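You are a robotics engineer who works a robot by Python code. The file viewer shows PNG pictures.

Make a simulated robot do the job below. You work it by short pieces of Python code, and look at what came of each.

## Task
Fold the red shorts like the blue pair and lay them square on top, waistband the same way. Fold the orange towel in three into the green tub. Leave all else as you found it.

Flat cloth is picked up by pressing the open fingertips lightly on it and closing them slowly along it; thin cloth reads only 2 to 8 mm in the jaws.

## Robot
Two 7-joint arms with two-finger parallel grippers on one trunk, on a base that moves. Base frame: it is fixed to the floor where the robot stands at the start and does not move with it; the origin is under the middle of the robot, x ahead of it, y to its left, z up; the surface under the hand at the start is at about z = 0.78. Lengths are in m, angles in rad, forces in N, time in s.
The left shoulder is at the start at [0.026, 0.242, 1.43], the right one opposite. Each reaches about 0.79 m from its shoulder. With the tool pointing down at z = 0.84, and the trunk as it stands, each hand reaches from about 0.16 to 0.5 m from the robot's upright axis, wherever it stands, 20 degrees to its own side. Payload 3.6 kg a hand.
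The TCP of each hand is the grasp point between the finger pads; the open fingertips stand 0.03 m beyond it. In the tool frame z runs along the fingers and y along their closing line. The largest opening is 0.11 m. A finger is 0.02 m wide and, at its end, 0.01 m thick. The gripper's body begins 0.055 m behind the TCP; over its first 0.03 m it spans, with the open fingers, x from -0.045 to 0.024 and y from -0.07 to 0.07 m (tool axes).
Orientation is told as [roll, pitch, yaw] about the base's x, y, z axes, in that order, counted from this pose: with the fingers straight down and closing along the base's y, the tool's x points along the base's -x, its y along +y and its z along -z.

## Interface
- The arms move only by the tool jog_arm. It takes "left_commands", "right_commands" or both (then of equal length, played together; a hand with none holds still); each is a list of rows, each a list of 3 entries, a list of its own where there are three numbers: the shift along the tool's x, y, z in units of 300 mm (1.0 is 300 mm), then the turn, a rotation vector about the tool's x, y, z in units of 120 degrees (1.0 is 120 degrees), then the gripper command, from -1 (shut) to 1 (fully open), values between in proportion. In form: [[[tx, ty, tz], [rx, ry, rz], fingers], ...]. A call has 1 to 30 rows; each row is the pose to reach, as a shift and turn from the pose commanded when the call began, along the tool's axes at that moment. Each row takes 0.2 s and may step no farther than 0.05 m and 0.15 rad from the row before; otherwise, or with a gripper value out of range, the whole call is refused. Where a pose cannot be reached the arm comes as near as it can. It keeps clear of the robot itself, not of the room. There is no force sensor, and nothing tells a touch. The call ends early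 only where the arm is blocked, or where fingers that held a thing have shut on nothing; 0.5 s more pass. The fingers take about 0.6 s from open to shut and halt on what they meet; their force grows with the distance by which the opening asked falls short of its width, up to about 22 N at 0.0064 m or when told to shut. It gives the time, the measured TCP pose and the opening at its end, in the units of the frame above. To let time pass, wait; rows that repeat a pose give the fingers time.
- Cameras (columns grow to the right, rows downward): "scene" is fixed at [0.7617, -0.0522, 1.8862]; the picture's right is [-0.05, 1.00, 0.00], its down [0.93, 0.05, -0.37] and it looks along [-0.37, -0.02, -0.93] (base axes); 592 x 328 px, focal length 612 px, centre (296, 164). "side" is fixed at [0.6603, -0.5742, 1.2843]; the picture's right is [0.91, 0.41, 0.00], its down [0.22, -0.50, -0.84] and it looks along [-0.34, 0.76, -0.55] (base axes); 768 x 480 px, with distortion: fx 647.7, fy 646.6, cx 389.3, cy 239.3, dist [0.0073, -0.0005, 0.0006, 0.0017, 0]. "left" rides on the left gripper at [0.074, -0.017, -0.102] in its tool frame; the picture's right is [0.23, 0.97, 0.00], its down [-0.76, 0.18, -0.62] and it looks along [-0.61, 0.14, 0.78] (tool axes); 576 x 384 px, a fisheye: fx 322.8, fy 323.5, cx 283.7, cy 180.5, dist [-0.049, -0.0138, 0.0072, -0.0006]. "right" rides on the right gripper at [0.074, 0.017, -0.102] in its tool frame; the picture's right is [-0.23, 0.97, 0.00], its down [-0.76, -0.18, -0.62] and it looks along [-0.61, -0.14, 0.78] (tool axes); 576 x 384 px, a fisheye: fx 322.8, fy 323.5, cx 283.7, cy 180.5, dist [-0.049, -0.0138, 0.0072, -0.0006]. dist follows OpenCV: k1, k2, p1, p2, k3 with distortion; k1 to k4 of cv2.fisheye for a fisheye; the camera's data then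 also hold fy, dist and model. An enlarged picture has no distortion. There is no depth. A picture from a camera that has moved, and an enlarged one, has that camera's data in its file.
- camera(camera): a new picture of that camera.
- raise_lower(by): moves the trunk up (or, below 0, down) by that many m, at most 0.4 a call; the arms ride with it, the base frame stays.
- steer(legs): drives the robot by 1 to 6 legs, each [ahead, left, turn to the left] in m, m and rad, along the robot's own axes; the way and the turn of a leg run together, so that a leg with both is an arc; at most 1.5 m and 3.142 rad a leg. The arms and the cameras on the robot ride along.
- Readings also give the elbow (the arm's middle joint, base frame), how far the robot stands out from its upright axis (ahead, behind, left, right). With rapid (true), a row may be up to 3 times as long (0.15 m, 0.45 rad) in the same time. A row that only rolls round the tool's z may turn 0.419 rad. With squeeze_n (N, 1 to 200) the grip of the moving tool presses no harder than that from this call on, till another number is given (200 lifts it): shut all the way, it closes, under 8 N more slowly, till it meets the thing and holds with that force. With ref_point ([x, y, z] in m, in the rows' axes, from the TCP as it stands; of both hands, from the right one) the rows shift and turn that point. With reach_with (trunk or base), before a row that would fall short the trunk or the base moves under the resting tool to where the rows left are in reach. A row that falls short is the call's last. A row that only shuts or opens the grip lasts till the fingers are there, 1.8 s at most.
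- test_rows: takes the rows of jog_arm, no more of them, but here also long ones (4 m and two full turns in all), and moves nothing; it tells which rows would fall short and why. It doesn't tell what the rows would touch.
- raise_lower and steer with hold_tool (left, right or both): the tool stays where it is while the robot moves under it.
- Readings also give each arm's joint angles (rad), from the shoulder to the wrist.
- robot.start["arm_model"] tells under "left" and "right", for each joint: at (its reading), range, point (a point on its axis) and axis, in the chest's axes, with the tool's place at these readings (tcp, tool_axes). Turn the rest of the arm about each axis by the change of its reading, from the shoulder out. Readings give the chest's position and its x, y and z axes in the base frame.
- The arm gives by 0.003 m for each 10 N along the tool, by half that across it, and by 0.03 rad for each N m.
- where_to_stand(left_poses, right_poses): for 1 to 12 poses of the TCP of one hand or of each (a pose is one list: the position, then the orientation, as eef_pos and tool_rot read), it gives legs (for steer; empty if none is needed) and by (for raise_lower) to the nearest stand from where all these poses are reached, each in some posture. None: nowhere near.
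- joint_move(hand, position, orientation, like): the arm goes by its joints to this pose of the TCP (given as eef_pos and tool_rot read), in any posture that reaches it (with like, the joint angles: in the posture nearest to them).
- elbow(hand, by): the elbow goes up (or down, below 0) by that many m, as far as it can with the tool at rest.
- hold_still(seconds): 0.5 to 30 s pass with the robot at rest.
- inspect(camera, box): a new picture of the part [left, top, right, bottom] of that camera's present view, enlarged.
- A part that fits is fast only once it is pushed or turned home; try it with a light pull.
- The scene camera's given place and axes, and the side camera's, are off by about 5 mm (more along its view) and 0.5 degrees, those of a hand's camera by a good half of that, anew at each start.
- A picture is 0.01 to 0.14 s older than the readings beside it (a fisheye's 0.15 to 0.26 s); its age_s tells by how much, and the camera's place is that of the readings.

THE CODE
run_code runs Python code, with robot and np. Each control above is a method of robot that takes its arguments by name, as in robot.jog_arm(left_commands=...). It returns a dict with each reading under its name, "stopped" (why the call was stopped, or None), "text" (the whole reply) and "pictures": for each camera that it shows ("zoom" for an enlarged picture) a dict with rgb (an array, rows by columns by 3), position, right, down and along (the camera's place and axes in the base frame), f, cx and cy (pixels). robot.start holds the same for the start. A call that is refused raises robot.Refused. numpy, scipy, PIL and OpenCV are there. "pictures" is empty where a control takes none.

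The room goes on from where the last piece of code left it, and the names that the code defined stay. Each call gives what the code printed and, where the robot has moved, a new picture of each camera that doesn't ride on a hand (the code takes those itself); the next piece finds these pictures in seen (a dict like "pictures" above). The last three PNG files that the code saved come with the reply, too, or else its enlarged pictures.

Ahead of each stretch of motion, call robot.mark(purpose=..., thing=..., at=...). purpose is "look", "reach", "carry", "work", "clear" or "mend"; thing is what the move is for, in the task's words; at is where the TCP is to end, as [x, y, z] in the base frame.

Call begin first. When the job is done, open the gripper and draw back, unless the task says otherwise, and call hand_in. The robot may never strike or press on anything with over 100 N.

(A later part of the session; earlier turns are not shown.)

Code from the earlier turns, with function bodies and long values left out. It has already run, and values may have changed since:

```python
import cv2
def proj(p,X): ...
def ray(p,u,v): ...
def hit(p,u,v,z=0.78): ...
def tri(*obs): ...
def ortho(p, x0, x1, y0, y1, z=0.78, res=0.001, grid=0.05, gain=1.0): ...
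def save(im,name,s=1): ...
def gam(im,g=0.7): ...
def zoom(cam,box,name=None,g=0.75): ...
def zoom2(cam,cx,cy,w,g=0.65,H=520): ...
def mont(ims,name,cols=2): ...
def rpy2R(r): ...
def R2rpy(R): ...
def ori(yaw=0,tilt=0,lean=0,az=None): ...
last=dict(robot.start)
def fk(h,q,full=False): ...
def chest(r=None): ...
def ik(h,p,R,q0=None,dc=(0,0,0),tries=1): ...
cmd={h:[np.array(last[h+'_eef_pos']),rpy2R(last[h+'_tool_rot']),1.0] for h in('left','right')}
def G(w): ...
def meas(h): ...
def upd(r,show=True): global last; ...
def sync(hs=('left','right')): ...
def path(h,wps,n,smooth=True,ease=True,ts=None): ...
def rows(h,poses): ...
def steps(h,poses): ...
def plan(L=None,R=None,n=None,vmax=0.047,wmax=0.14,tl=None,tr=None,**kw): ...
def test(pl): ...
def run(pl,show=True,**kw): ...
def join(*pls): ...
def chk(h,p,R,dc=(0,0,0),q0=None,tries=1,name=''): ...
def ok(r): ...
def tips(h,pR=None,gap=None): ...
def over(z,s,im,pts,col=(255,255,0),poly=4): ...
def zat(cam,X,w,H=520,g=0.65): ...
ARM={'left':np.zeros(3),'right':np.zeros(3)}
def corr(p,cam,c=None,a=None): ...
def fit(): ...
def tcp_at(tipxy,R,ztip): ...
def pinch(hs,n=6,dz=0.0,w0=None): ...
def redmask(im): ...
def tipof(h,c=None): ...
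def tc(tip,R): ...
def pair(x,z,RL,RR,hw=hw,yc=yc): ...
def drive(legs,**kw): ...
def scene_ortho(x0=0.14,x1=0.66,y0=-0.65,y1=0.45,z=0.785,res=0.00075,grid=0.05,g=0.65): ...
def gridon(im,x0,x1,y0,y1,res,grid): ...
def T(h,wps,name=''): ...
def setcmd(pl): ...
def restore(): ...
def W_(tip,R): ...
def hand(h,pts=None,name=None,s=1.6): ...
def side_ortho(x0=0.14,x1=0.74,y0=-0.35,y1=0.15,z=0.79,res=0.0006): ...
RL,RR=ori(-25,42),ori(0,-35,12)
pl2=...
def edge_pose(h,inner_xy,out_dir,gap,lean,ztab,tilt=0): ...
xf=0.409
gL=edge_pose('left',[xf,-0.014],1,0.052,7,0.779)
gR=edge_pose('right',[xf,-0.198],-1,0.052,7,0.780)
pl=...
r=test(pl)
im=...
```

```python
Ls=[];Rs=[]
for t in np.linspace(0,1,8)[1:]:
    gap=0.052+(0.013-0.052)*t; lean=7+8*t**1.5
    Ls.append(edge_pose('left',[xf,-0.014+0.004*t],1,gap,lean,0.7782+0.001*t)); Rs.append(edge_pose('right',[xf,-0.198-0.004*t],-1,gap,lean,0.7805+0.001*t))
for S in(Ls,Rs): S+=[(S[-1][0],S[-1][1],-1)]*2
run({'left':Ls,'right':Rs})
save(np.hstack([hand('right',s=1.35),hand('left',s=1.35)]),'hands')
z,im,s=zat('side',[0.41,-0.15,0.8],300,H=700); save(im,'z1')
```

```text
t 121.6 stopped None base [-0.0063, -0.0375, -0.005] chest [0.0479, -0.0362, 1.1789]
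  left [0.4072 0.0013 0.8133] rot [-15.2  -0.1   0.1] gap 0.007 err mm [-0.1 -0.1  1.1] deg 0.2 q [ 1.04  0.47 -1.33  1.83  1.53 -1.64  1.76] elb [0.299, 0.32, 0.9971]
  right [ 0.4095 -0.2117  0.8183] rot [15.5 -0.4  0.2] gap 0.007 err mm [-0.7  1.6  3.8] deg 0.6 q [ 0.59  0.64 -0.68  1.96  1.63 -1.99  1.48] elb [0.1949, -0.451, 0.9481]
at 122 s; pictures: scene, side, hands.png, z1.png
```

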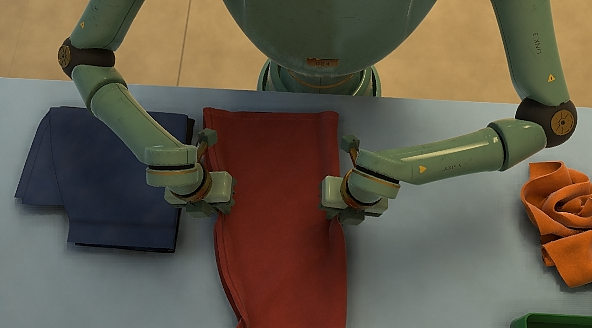

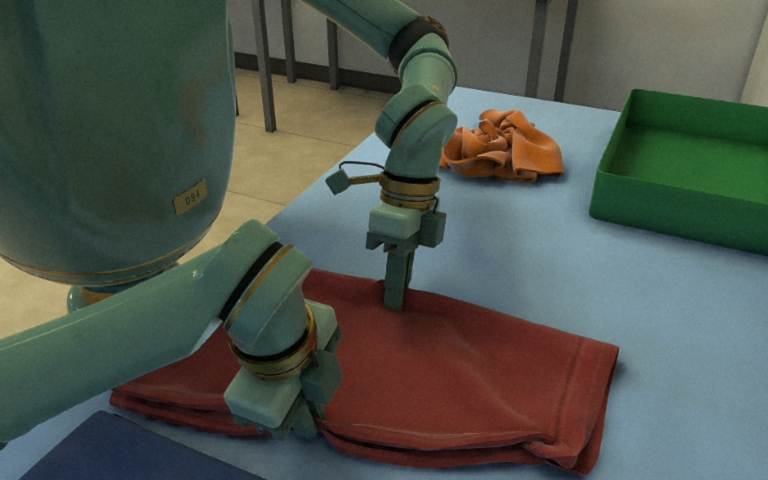

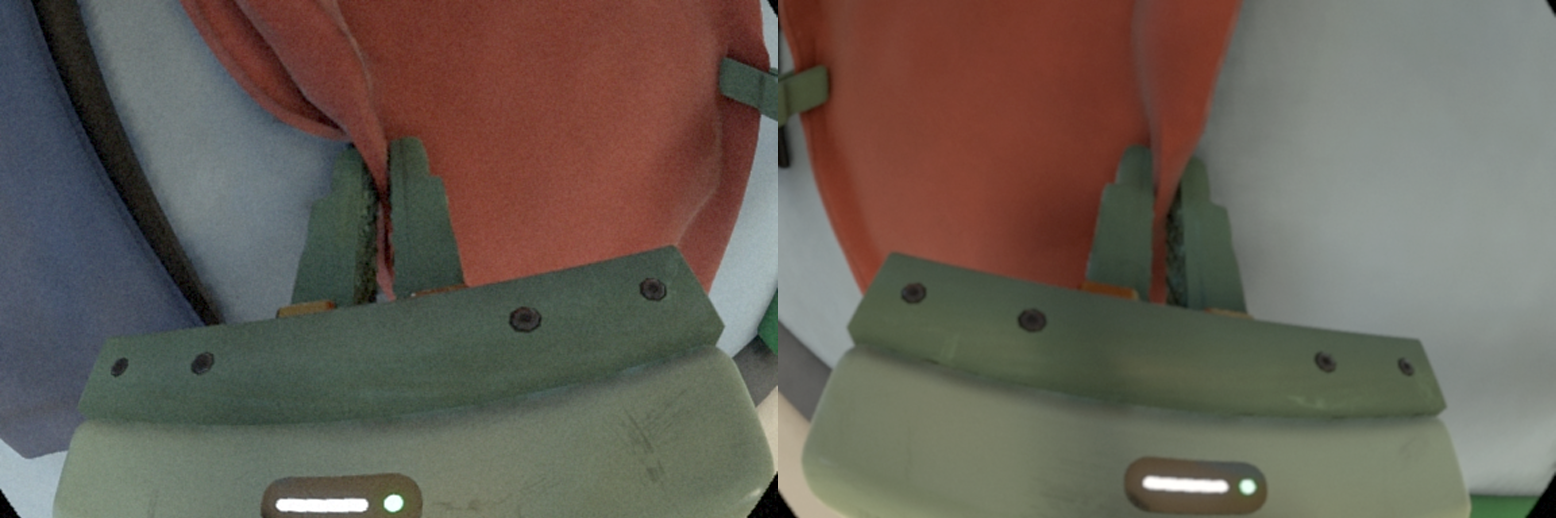

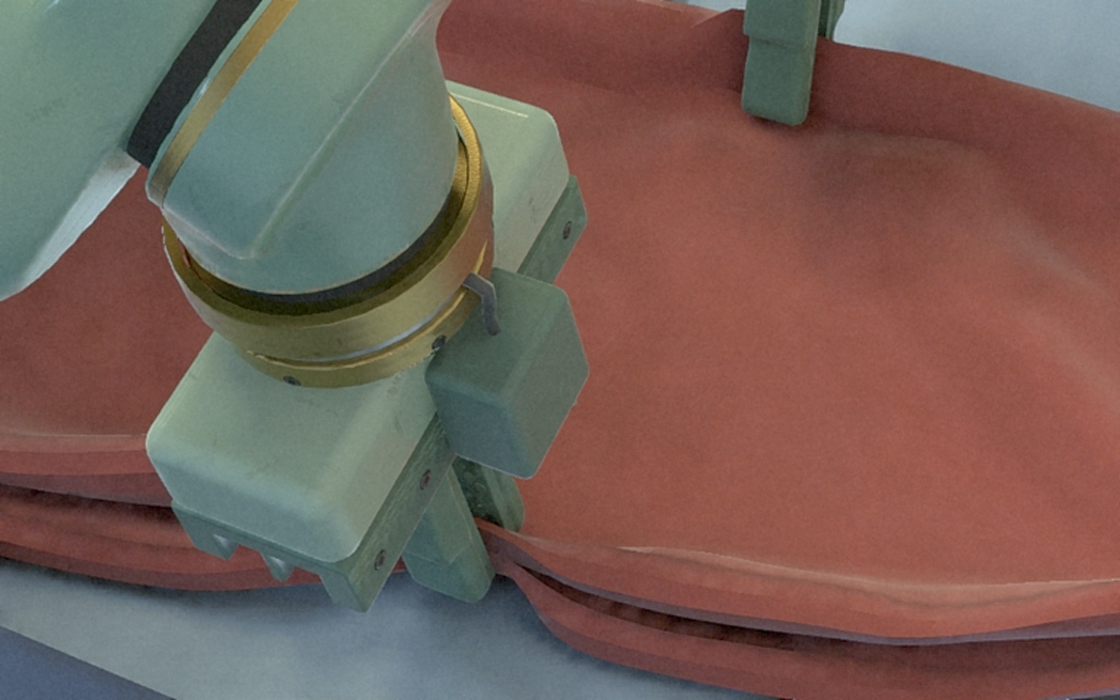

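```python
tL,tR=tipof('left'),tipof('right'); print(tL,tR)
hw2=(tL[1]-tR[1])/2; ym=(tL[1]+tR[1])/2
def two(x,y,z,tilt,lean,hw=None):
    hw=hw or hw2; RL=ori(0,tilt,-lean); RR=ori(0,tilt,lean)
    return (tc([x,y+hw,z],RL),RL,None),(tc([x,y-hw,z],RR),RR,None)
def plan2(W,**kw):
    ts=kw.pop('ts',None)
    if ts is None:
        pp=[cmd['left'][0]]+[w[0][0] for w in W]; ts=np.cumsum([max(0.02,np.linalg.norm(pp[i+1]-pp[i])) for i in range(len(W))])
    return plan(L=[w[0] for w in W],R=[w[1] for w in W],tl=ts,tr=ts,**kw)
by=last['robot x, y, heading'][1]
for xe in(0.25,0.29,0.33):
    pl=plan2([two(0.42,ym,0.9,5,22),two(0.58,by,1.10,35,30),two(0.45,by,1.0,20,30),two(xe,by,0.825,0,25)],vmax=0.06,wmax=0.2); print(xe); r=test(pl)
```

```text
[ 0.4073 -0.0043  0.7909] [ 0.4102 -0.2076  0.7932]
0.25
23 rows: every row is in reach
0.29
22 rows: every row is in reach
0.33
20 rows: every row is in reach
at 122 s; pictures: scene, side
```

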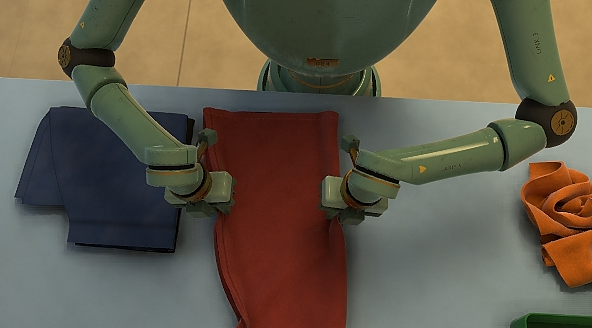

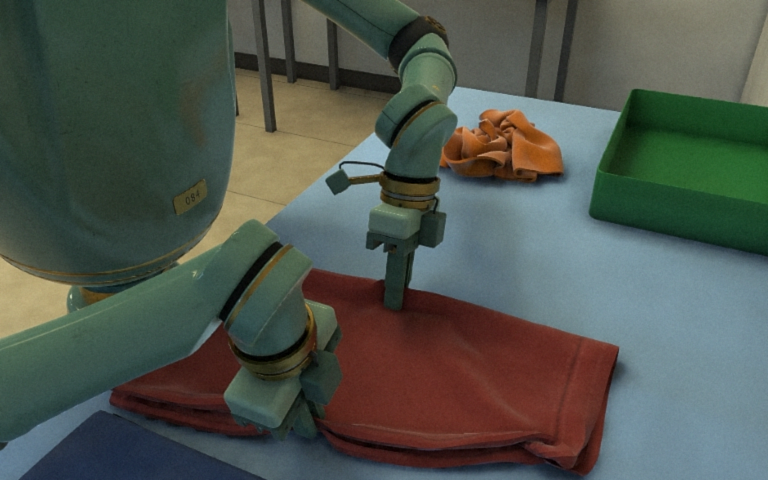

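```python
robot.mark(purpose='carry',thing='red shorts, doubled, onto the blue pair',at=[0.23,-0.33,0.85])
hw2=0.1025
pl=plan2([two(0.409,ym,0.86,2,20),two(0.43,ym,0.98,15,27,0.1035),two(0.53,ym+0.03,1.10,33,30,0.104)],vmax=0.033); r=test(pl)
if ok(r):
    run(pl)
    save(np.hstack([hand('right',s=1.35),hand('left',s=1.35)]),'hands')
```

```text
14 rows: every row is in reach
t 124.9 stopped None base [-0.0063, -0.0375, -0.005] chest [0.0486, -0.0363, 1.1786]
  left [0.5208 0.0391 1.1158] rot [-30.3 -32.8   0.4] gap 0.0048 err mm [ 1.2  0.  -0.2] deg 0.4 q [ 1.43  0.62 -0.94  1.99  1.7  -1.66  1.57] elb [0.3301, 0.368, 1.1152]
  right [ 0.5192 -0.189   1.1175] rot [ 30.  -33.    0.3] gap 0.0046 err mm [-0.4  1.9  1.5] deg 0.3 q [ 1.13  0.58 -0.47  2.01  1.86 -2.04  1.48] elb [0.302, -0.4399, 1.0469]
at 127 s; pictures: scene, side, hands.png
```

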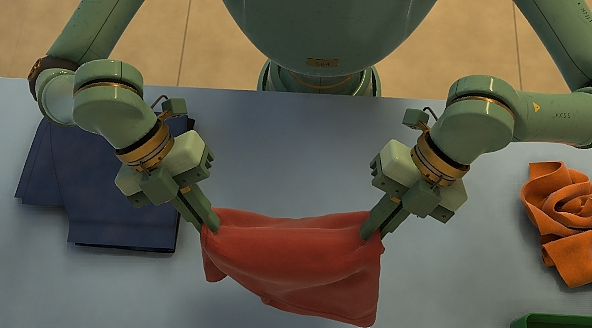

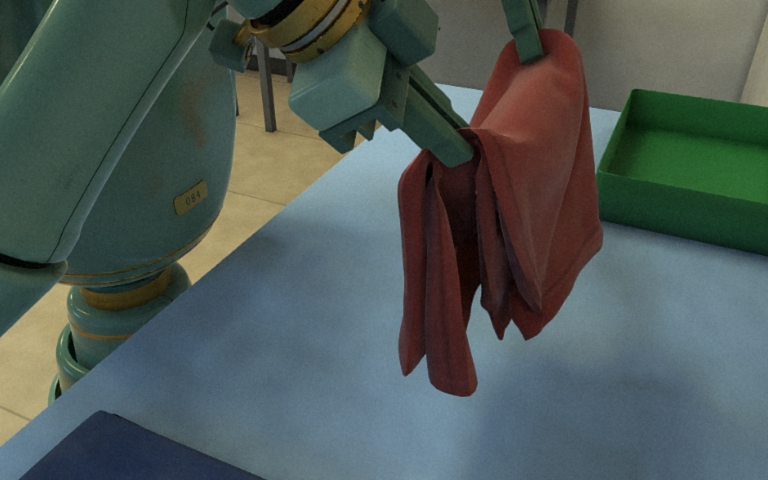

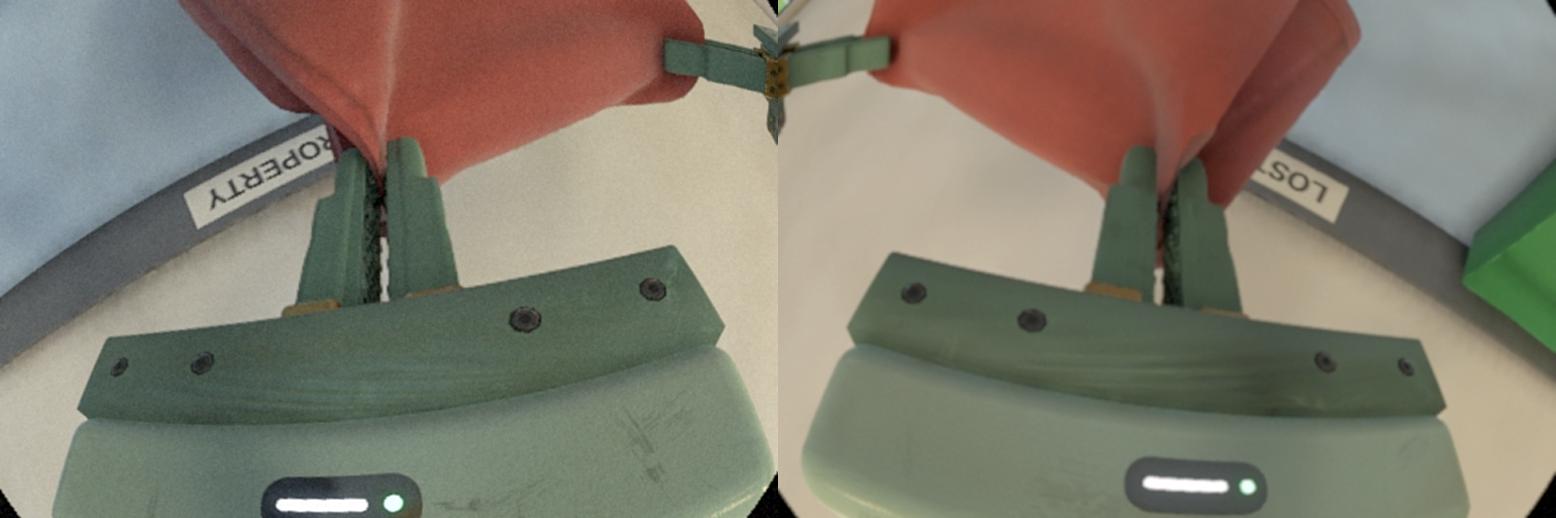

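```python
zs_,im,ss=zoom2('side',490,215,620,H=950); save(im,'z1')
zc_,im,sc=zoom2('scene',295,265,220,H=700); save(im,'z2')
zl_,im,sl_=zoom2('left',290,100,380,H=800); save(im,'z3')
```

```text
at 130 s; pictures: z1.png, z2.png, z3.png
```

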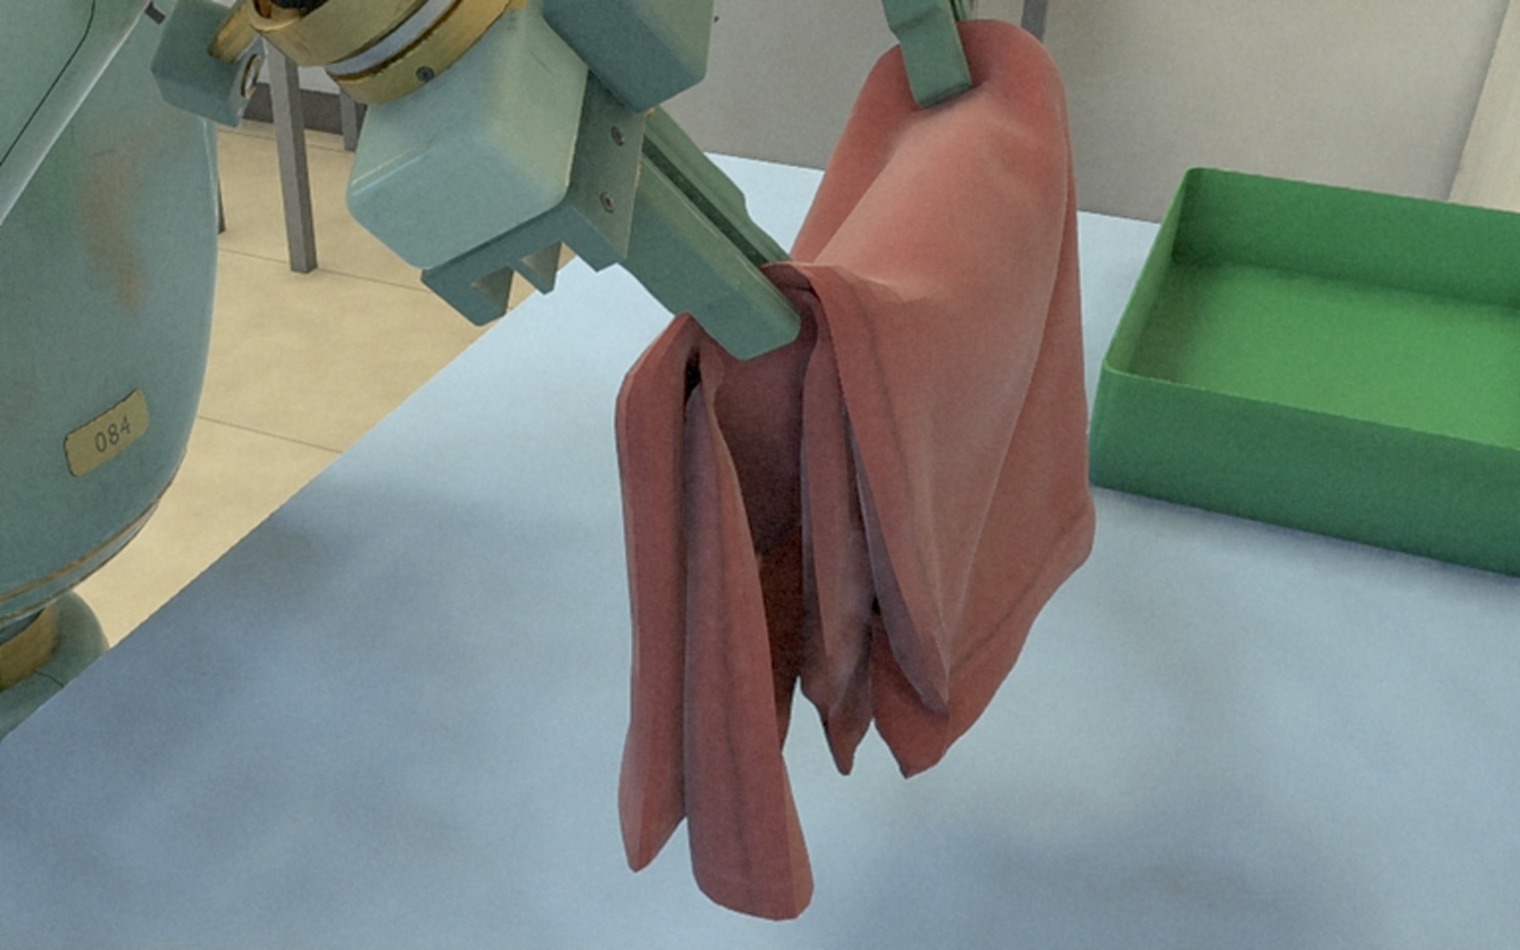

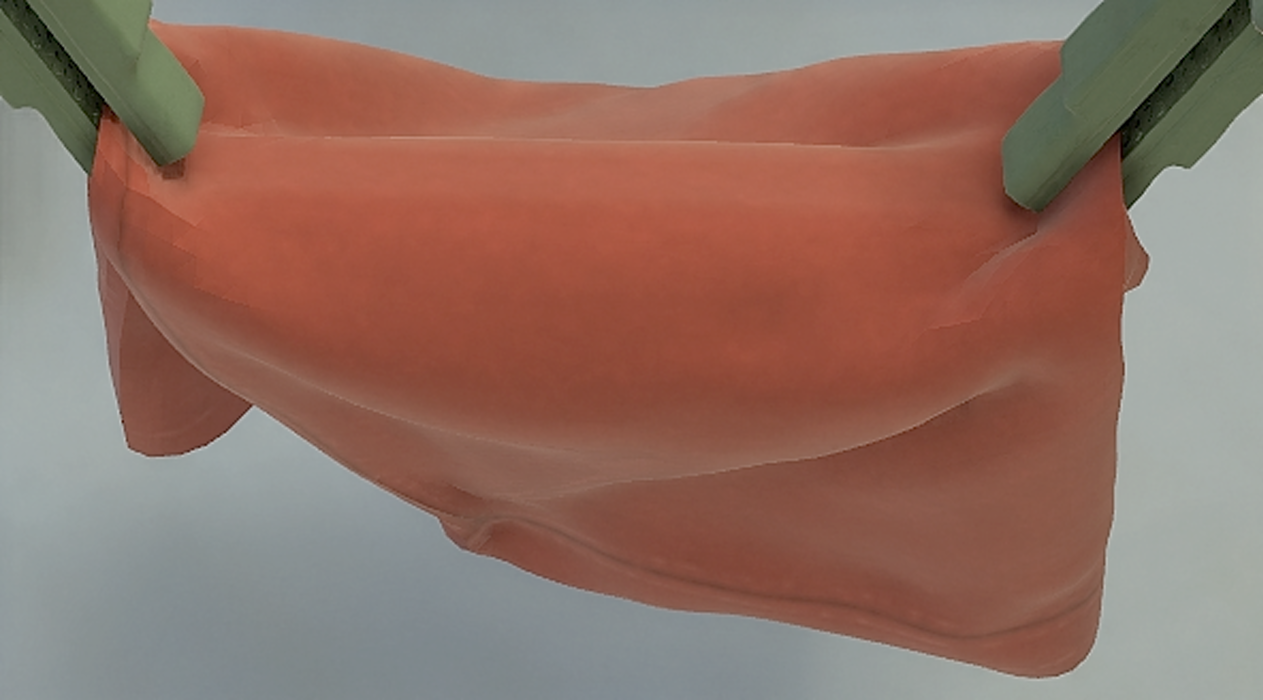

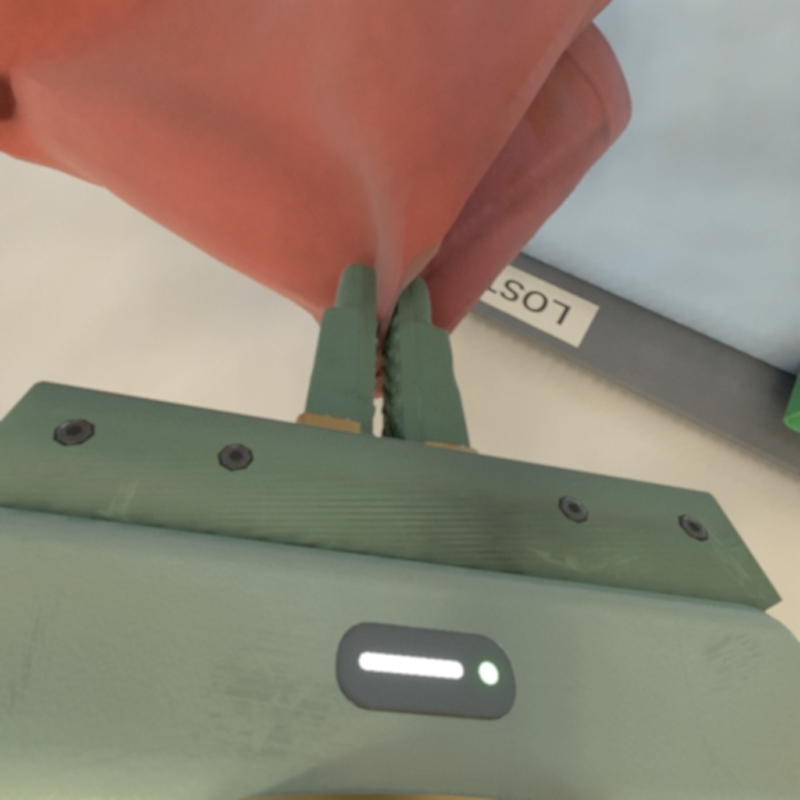

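```python
S_,C_=corr(zs_,'side'),corr(zc_,'scene')
for n,a,b in(('inner leg hem',(805,908),(150,455)),('waist outer',(905,777),(465,548)),('waist centre',(1088,560),(1085,662))):
    print(n,tri((S_,a[0]/ss,a[1]/ss),(C_,b[0]/sc,b[1]/sc)))
d=ray(S_,635/ss,868/ss); o=S_['position']
for y in(-0.22,-0.20,-0.18): print('outer leg hem',o+d*(y-o[1])/d[1])
print(tipof('left'),tipof('right'))
```

```text
inner leg hem (array([ 0.5671, -0.2021,  0.8946]), [0.0, 0.0])
waist outer (array([ 0.5821, -0.1132,  0.8829]), [0.0043, 0.0043])
waist centre (array([0.612 , 0.0601, 0.8856]), [0.0025, 0.0025])
outer leg hem [ 0.5132 -0.22    0.907 ]
outer leg hem [ 0.5049 -0.2     0.8852]
outer leg hem [ 0.4965 -0.18    0.8634]
[0.53   0.0281 1.1   ] [ 0.53   -0.1799  1.1   ]
at 130 s; pictures: none, as the robot has not moved
```

```python
drive([[-0.10,-0.375,0]])
sync()
print(tipof('left'),tipof('right'))
hw2=(tipof('left')[1]-tipof('right')[1])/2; ys=-0.4315
Wlay=[two(0.485,ys,1.06,32,30),two(0.485,ys,1.012,32,30),two(0.41,ys,0.99,30,30),two(0.32,ys,0.925,25,29),two(0.245,ys,0.858,20,28)]
pl=plan2(Wlay+[two(0.232,ys,0.838,18,27)],vmax=0.03); r=test(pl)
```

```text
t 132.7 stopped None base [-0.108, -0.4153, 0.001] chest [-0.0537, -0.4179, 1.1785]
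  left [ 0.4187 -0.3417  1.1153] rot [-30.4 -32.8   0.4] gap 0.0048 err mm [ 1.2  0.  -0.2] deg 0.4 q [ 1.43  0.63 -0.94  1.99  1.7  -1.66  1.57] elb [0.227, -0.0138, 1.115]
  right [ 0.4165 -0.5703  1.1169] rot [ 30.1 -33.1   0.3] gap 0.0048 err mm [-0.4  1.9  1.5] deg 0.3 q [ 1.13  0.58 -0.47  2.01  1.85 -2.03  1.48] elb [0.1991, -0.8219, 1.047]
[]
[ 0.4291 -0.3528  1.0994] [ 0.4268 -0.5592  1.101 ]
24 rows: every row is in reach
at 134 s; pictures: scene, side
```

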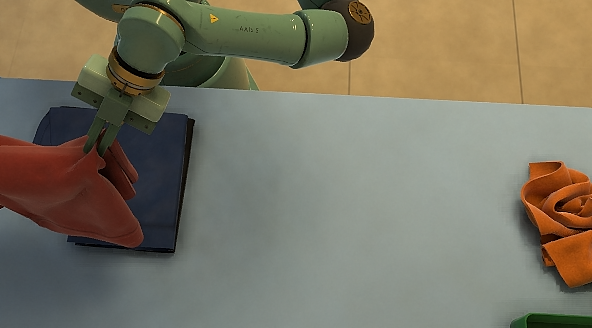

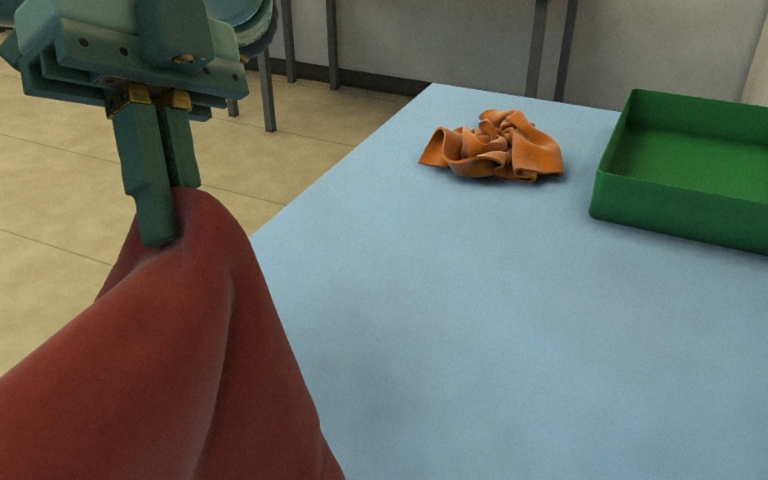

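```python
Wlay=[two(0.48,ys,1.065,32,30),two(0.485,ys,1.012,32,30),two(0.41,ys,0.99,30,30),two(0.325,ys,0.928,25,29),two(0.255,ys,0.866,20,28)]
pl=plan2(Wlay,vmax=0.025); run(pl)
BLUE=np.array([[0.216,-0.572],[0.221,-0.297],[0.491,-0.291],[0.487,-0.486],[0.45,-0.488],[0.417,-0.506],[0.419,-0.584],[0.406,-0.601],[0.25,-0.587]])
def stack_view(name='o',z=0.812):
    x0,y0,res=0.14,-0.66,0.0005
    im=scene_ortho(x0,0.62,y0,-0.18,z=z,res=res)
    cv2.polylines(im,[np.stack([(BLUE[:,1]-y0)/res,(BLUE[:,0]-x0)/res],1).round().astype(np.int32)],True,(0,255,255),1); save(im,name)
stack_view()
save(np.hstack([hand('right',s=1.35),hand('left',s=1.35)]),'hands')
```

```text
t 140.2 stopped None base [-0.1079, -0.415, 0.001] chest [-0.0538, -0.4182, 1.1784]
  left [ 0.2477 -0.3188  0.8848] rot [-28.1 -20.2  -0.1] gap 0.0048 err mm [-0.7 -0.9  0.5] deg 0.2 q [ 0.75  0.86 -1.09  2.43  1.15 -1.45  1.69] elb [0.103, 0.0441, 0.9988]
  right [ 0.2483 -0.5454  0.8845] rot [ 27.9 -20.2   0.2] gap 0.0046 err mm [-0.1 -0.3  0.2] deg 0.2 q [ 0.28  0.64 -0.51  2.44  1.31 -1.79  1.41] elb [0.0198, -0.8349, 0.922]
at 140 s; pictures: scene, side, o.png, hands.png
```

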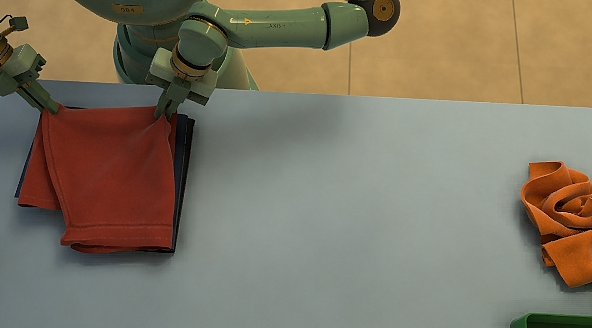

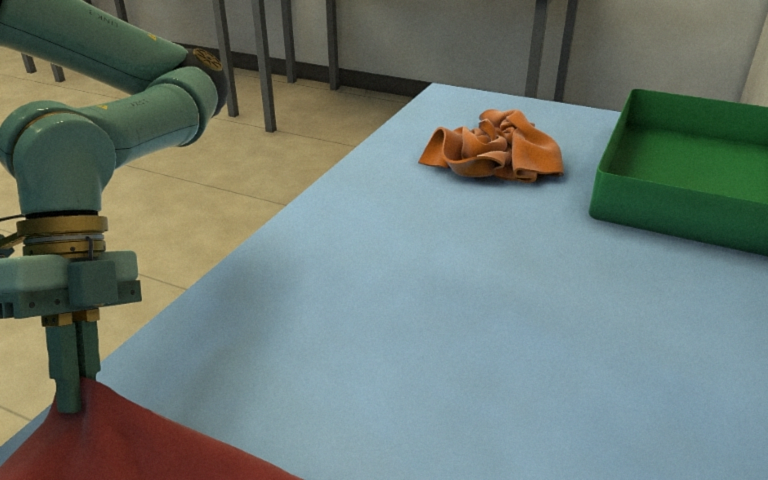

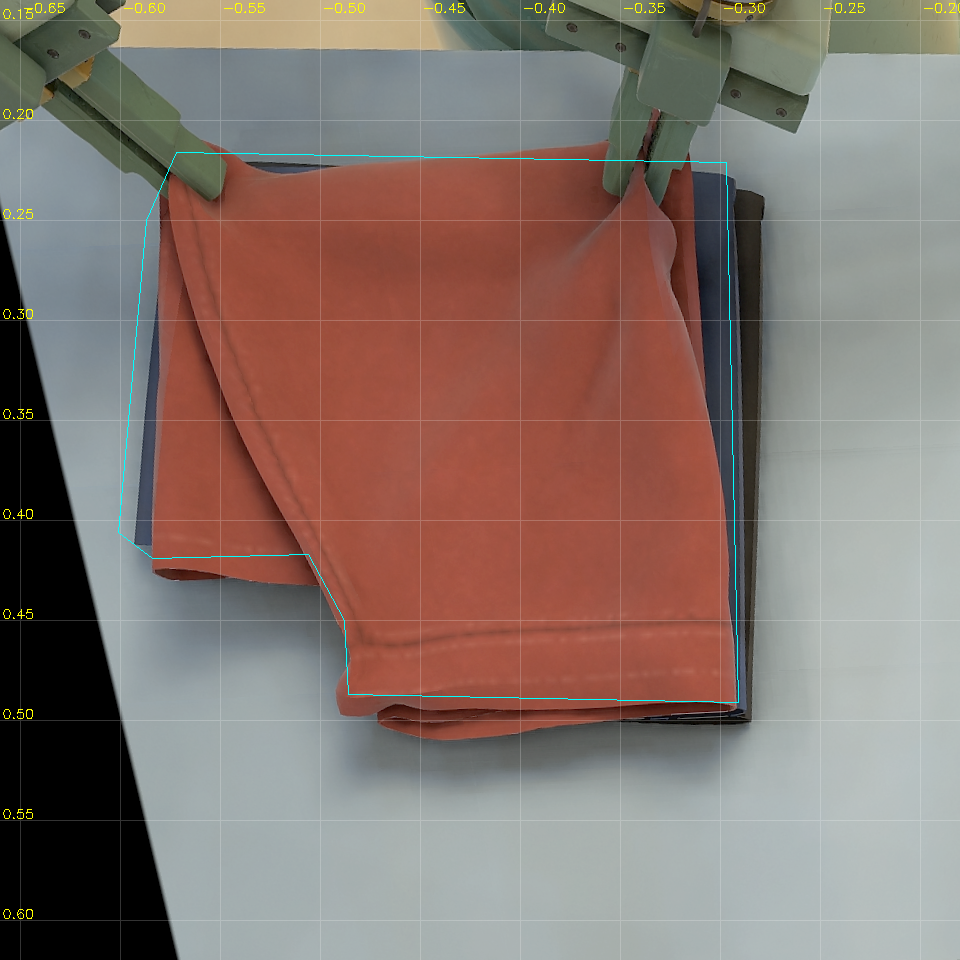

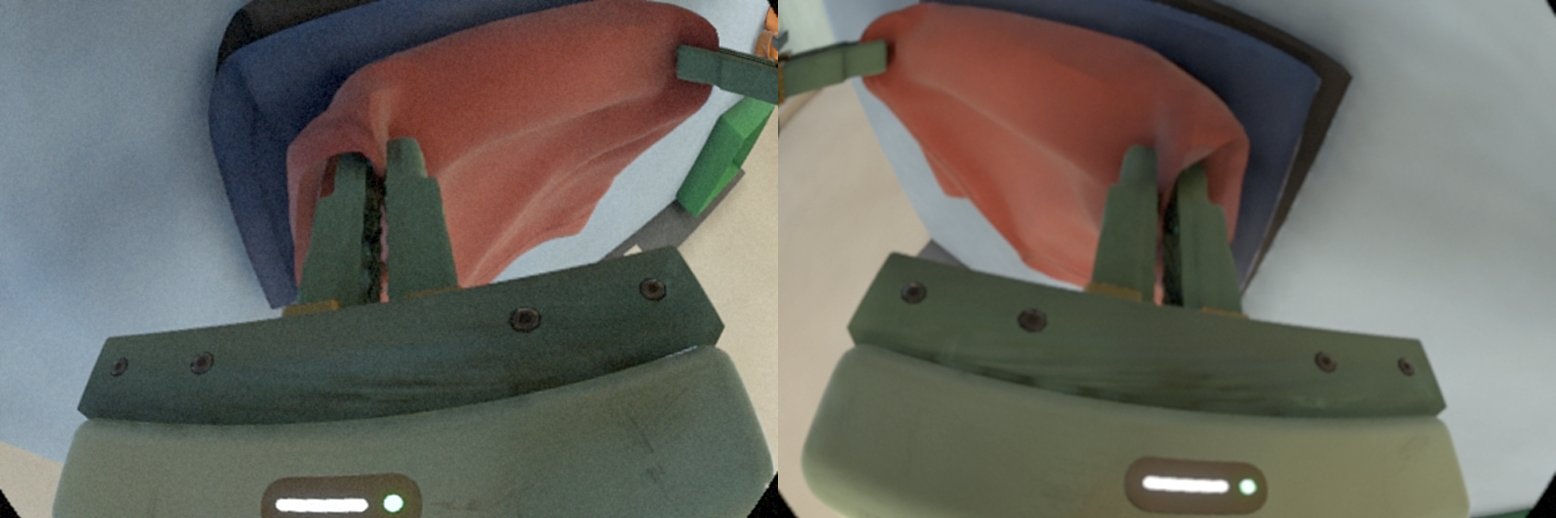

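```python
sync()
def two2(xl,xr,z,tilt,lean,hw,g=None):
    RL=ori(0,tilt,-lean); RR=ori(0,tilt,lean)
    return (tc([xl,ys+hw,z],RL),RL,g),(tc([xr,ys-hw,z],RR),RR,g)
a=two2(0.241,0.237,0.836,15,46,hw2+0.002)
pl1=plan2([a],n=5); sv={h:list(v) for h,v in cmd.items()}; setcmd(pl1)
def rel(w,sg,back,out,up,g): return (w[0]-back*w[1][:,2]+[0,sg*out,up],w[1],g)
pl2=plan(L=[rel(a[0],1,0,0.002,0.004,G(0.022)),rel(a[0],1,0.02,0.03,0.002,G(0.026)),rel(a[0],1,0.045,0.045,0.02,G(0.03)),rel(a[0],1,0.07,0.04,0.06,G(0.04))],
         R=[rel(a[1],-1,0,0.002,0.004,G(0.022)),rel(a[1],-1,0.02,0.03,0.002,G(0.026)),rel(a[1],-1,0.045,0.045,0.02,G(0.03)),rel(a[1],-1,0.07,0.04,0.06,G(0.04))],tl=[3,6,8,10],tr=[3,6,8,10],n=10,ease=False)
pl2['left'][0]=(pl2['left'][0][0],pl2['left'][0][1],G(0.015)); pl2['right'][0]=(pl2['right'][0][0],pl2['right'][0][1],G(0.015))
pl2['left'][1]=(pl2['left'][1][0],pl2['left'][1][1],G(0.022)); pl2['right'][1]=(pl2['right'][1][0],pl2['right'][1][1],G(0.022))
restore(); r=test(join(pl1,pl2))
if ok(r):
    run(pl1); robot.mark(purpose='clear',thing='red shorts on the blue pair',at=list(pl2['left'][-1][0])); run(pl2)
    stack_view(); save(np.hstack([hand('right',s=1.35),hand('left',s=1.35)]),'hands')
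```

```text
15 rows: every row is in reach
t 141.8 stopped None base [-0.1079, -0.415, 0.001] chest [-0.0538, -0.4183, 1.1783]
  left [ 0.2367 -0.31    0.8518] rot [-45.6 -15.    0.3] gap 0.005 err mm [-0.3  0.4  1. ] deg 0.5 q [ 0.58  1.02 -1.05  2.28  1.27 -0.84  1.13] elb [0.0571, 0.075, 1.012]
  right [ 0.2327 -0.5521  0.8511] rot [ 46.2 -14.9  -0.3] gap 0.0048 err mm [-0.3  0.5  0.3] deg 0.3 q [ 0.04  0.67 -0.31  2.27  1.53 -1.4   0.9 ] elb [-0.0388, -0.847, 0.9241]
t 144.6 stopped None base [-0.1079, -0.415, 0.001] chest [-0.0538, -0.4182, 1.1783]
  left [ 0.2241 -0.2197  0.9591] rot [-45.5 -14.9  -0.2] gap 0.0398 err mm [-0.4  0.4  1.4] deg 0.5 q [ 0.7   1.5  -0.9   2.46  1.89 -0.76  0.81] elb [0.007, 0.1332, 1.1461]
  right [ 0.2195 -0.6429  0.9577] rot [ 46.  -14.9  -0.4] gap 0.0405 err mm [-1.  0. -0.] deg 0.4 q [-0.14  1.06  0.16  2.42  2.02 -1.36  0.91] elb [-0.053, -0.9351, 1.026]
at 145 s; pictures: scene, side, o.png, hands.png
```

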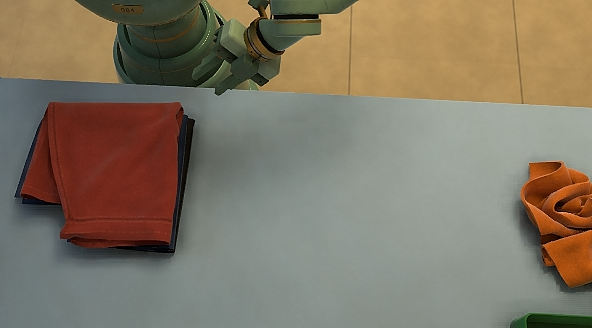

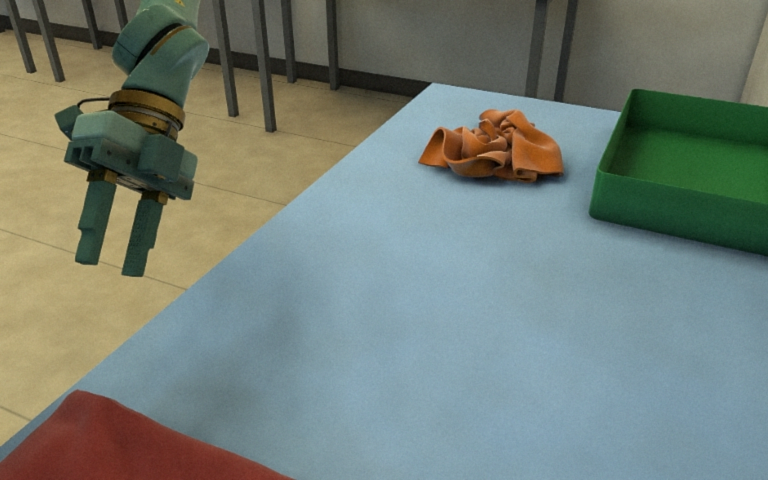

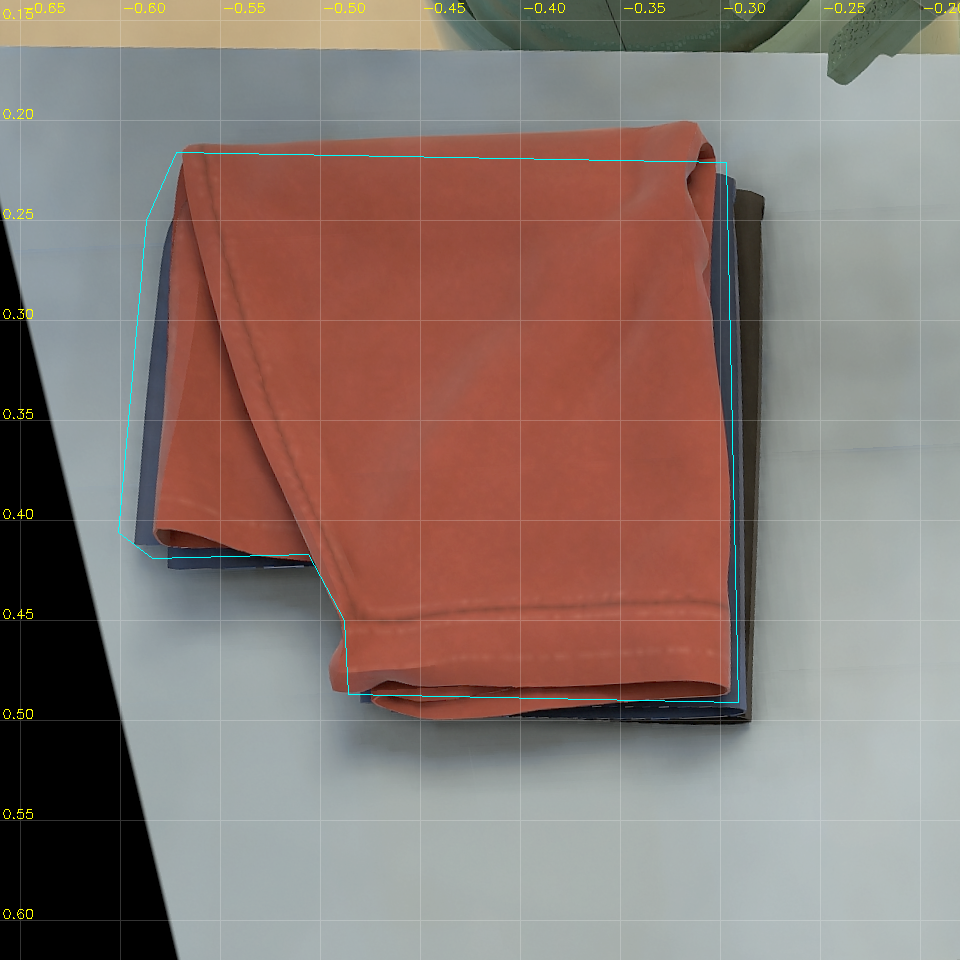

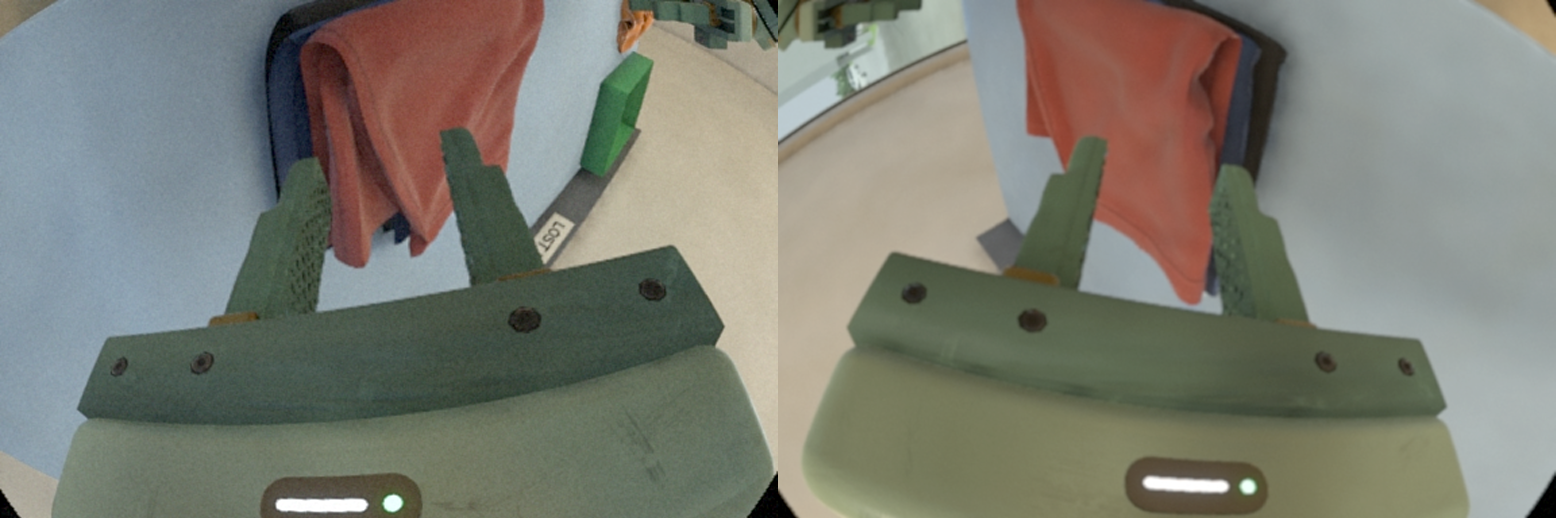

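```python
a=[zoom2('right',290,100,240,H=760)[1],zoom2('left',290,110,240,H=760)[1]]
save(np.hstack(a),'z1')
zt1,im,st1=zoom2('scene',545,225,240,H=760); save(im,'z2')
zt2,im,st2=zoom2('side',492,148,165,H=860); save(im,'z3')
```

```text
at 145 s; pictures: z1.png, z2.png, z3.png
```

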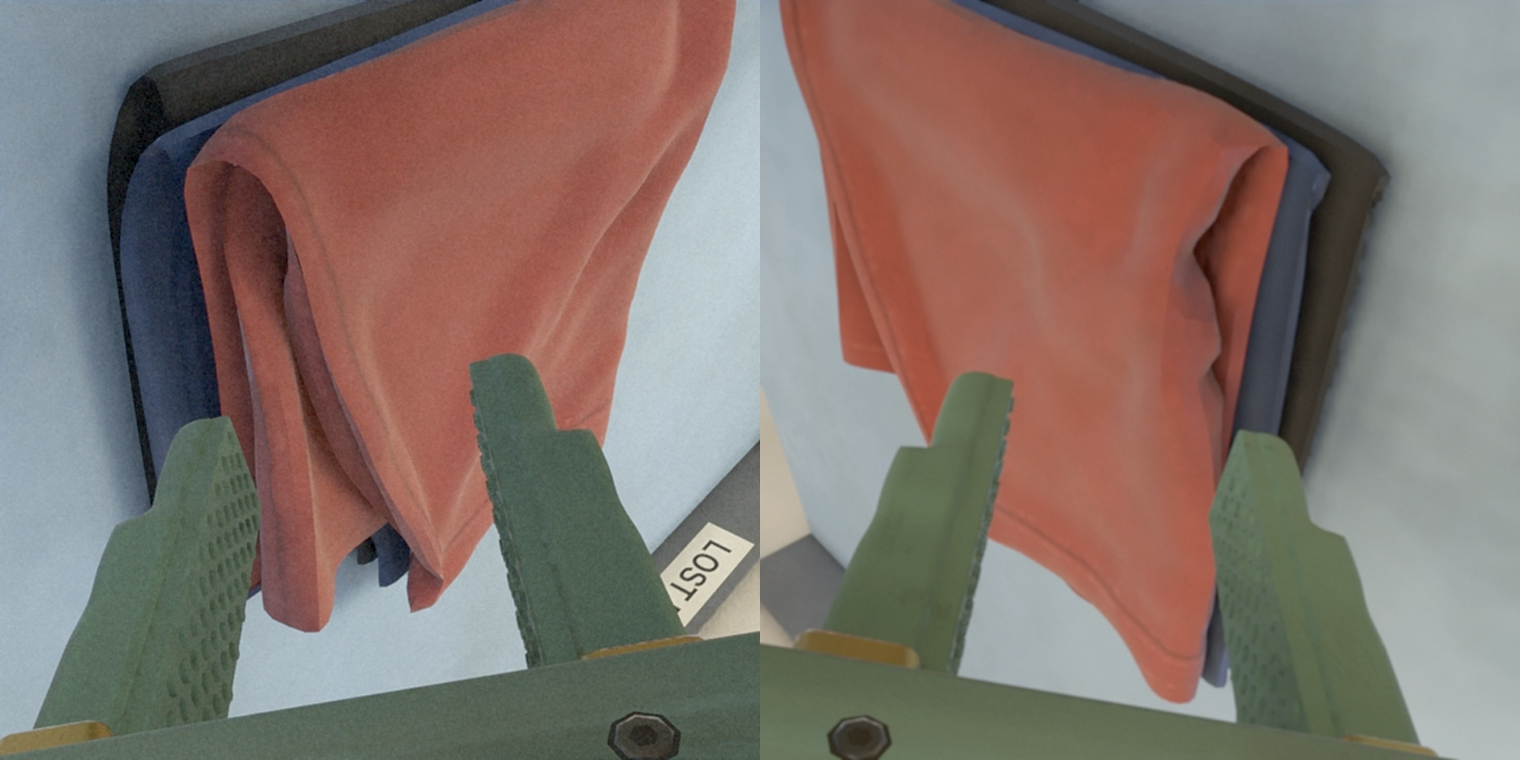

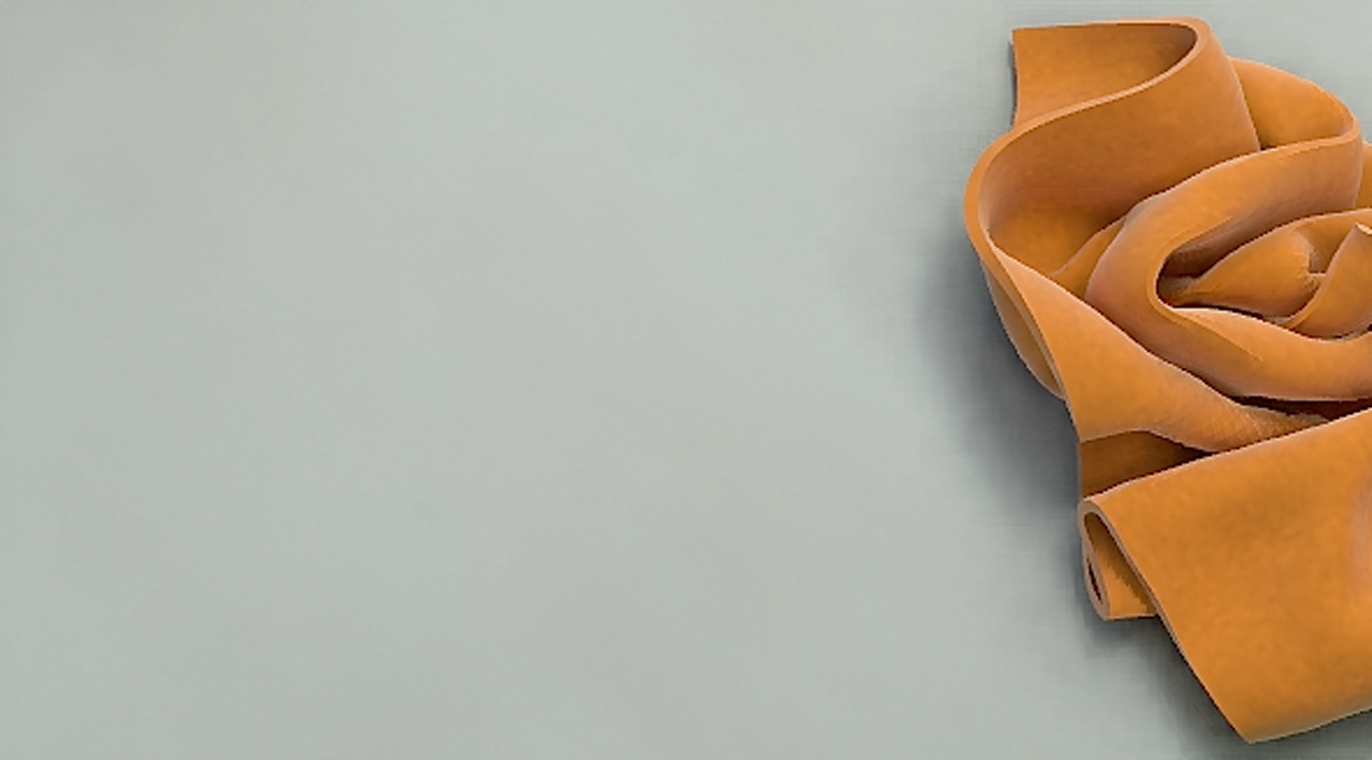

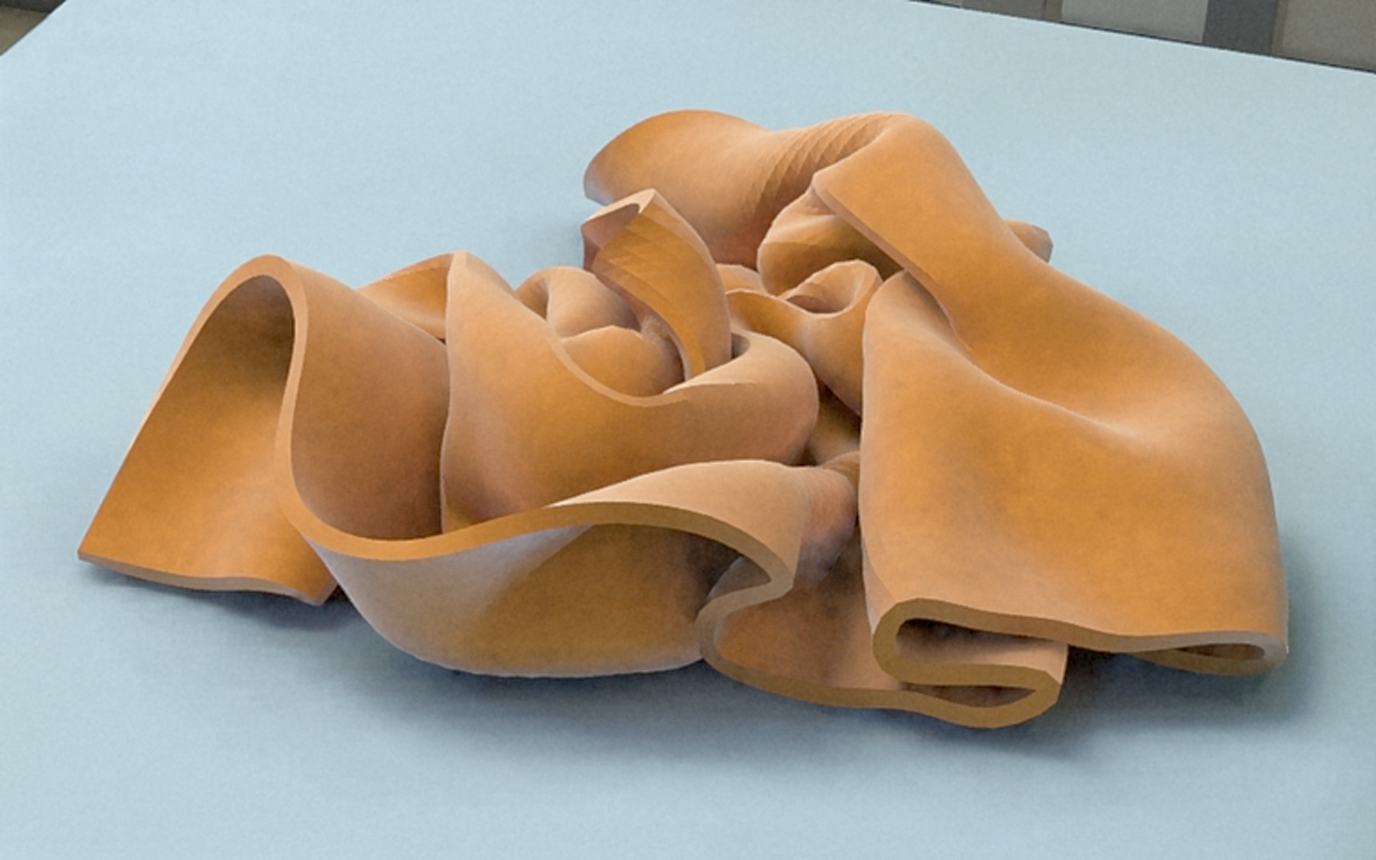

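```python
S_,C_=corr(zt2,'side'),corr(zt1,'scene')
T1,e=tri((S_,80/st2,555/st2),(C_,1013/st1,30/st1)); print('T1',T1,e)
print('top of e2',tri((S_,268/st2,257/st2),(C_,1205/st1,25/st1)))
print('centre corner',tri((S_,590/st2,222/st2),(C_,1358/st1,227/st1)))
robot.mark(purpose='reach',thing='orange towel, corner',at=[0.29,0.38,0.82])
drive([[0.04,0.51,0]]); sync()
pl=plan(L=[([0.29,0.37,0.96],ori(20,-5),G(0.06))],R=[([0.42,-0.14,1.0],ori(35,45),G(0.09))]); r=test(pl)
if ok(r):
    run(pl); hand('left',[T1],'left',2.2)
```

```text
T1 [0.2832 0.372  0.7808] [0.0004, 0.0004]
top of e2 (array([0.3049, 0.4123, 0.8362]), [0.0019, 0.0019])
centre corner (array([0.3666, 0.4517, 0.8375]), [0.0033, 0.0033])
t 148.2 stopped None base [-0.0694, 0.1001, -0.009] chest [-0.0123, 0.0981, 1.1783]
  left [0.2655 0.2963 0.9586] rot [-45.6 -14.8  -0.2] gap 0.0398 err mm [-0.4  0.4  1.4] deg 0.5 q [ 0.7   1.5  -0.9   2.46  1.89 -0.76  0.8 ] elb [0.0489, 0.648, 1.1461]
  right [ 0.2612 -0.127   0.9577] rot [ 46.  -14.9  -0.4] gap 0.0405 err mm [-1.  0. -0.] deg 0.4 q [-0.14  1.06  0.16  2.42  2.02 -1.36  0.91] elb [-0.011, -0.419, 1.0249]
[]
10 rows: every row is in reach
t 150.7 stopped None base [-0.0694, 0.0998, -0.009] chest [-0.0128, 0.0975, 1.1794]
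  left [0.2899 0.3694 0.9601] rot [ 0.   5.  20.3] gap 0.06 err mm [-0.1 -0.6  0.1] deg 0.3 q [ 1.23  1.16 -1.11  2.3   2.24 -2.11  2.17] elb [0.145, 0.614, 1.1181]
  right [ 0.4198 -0.1405  1.0007] rot [  0.1 -44.8  34.8] gap 0.0894 err mm [-0.2 -0.5  0.7] deg 0.3 q [ 0.57  0.88 -0.29  2.24  1.5  -1.58  0.64] elb [0.1131, -0.3811, 1.001]
at 151 s; pictures: scene, side, left.png
```

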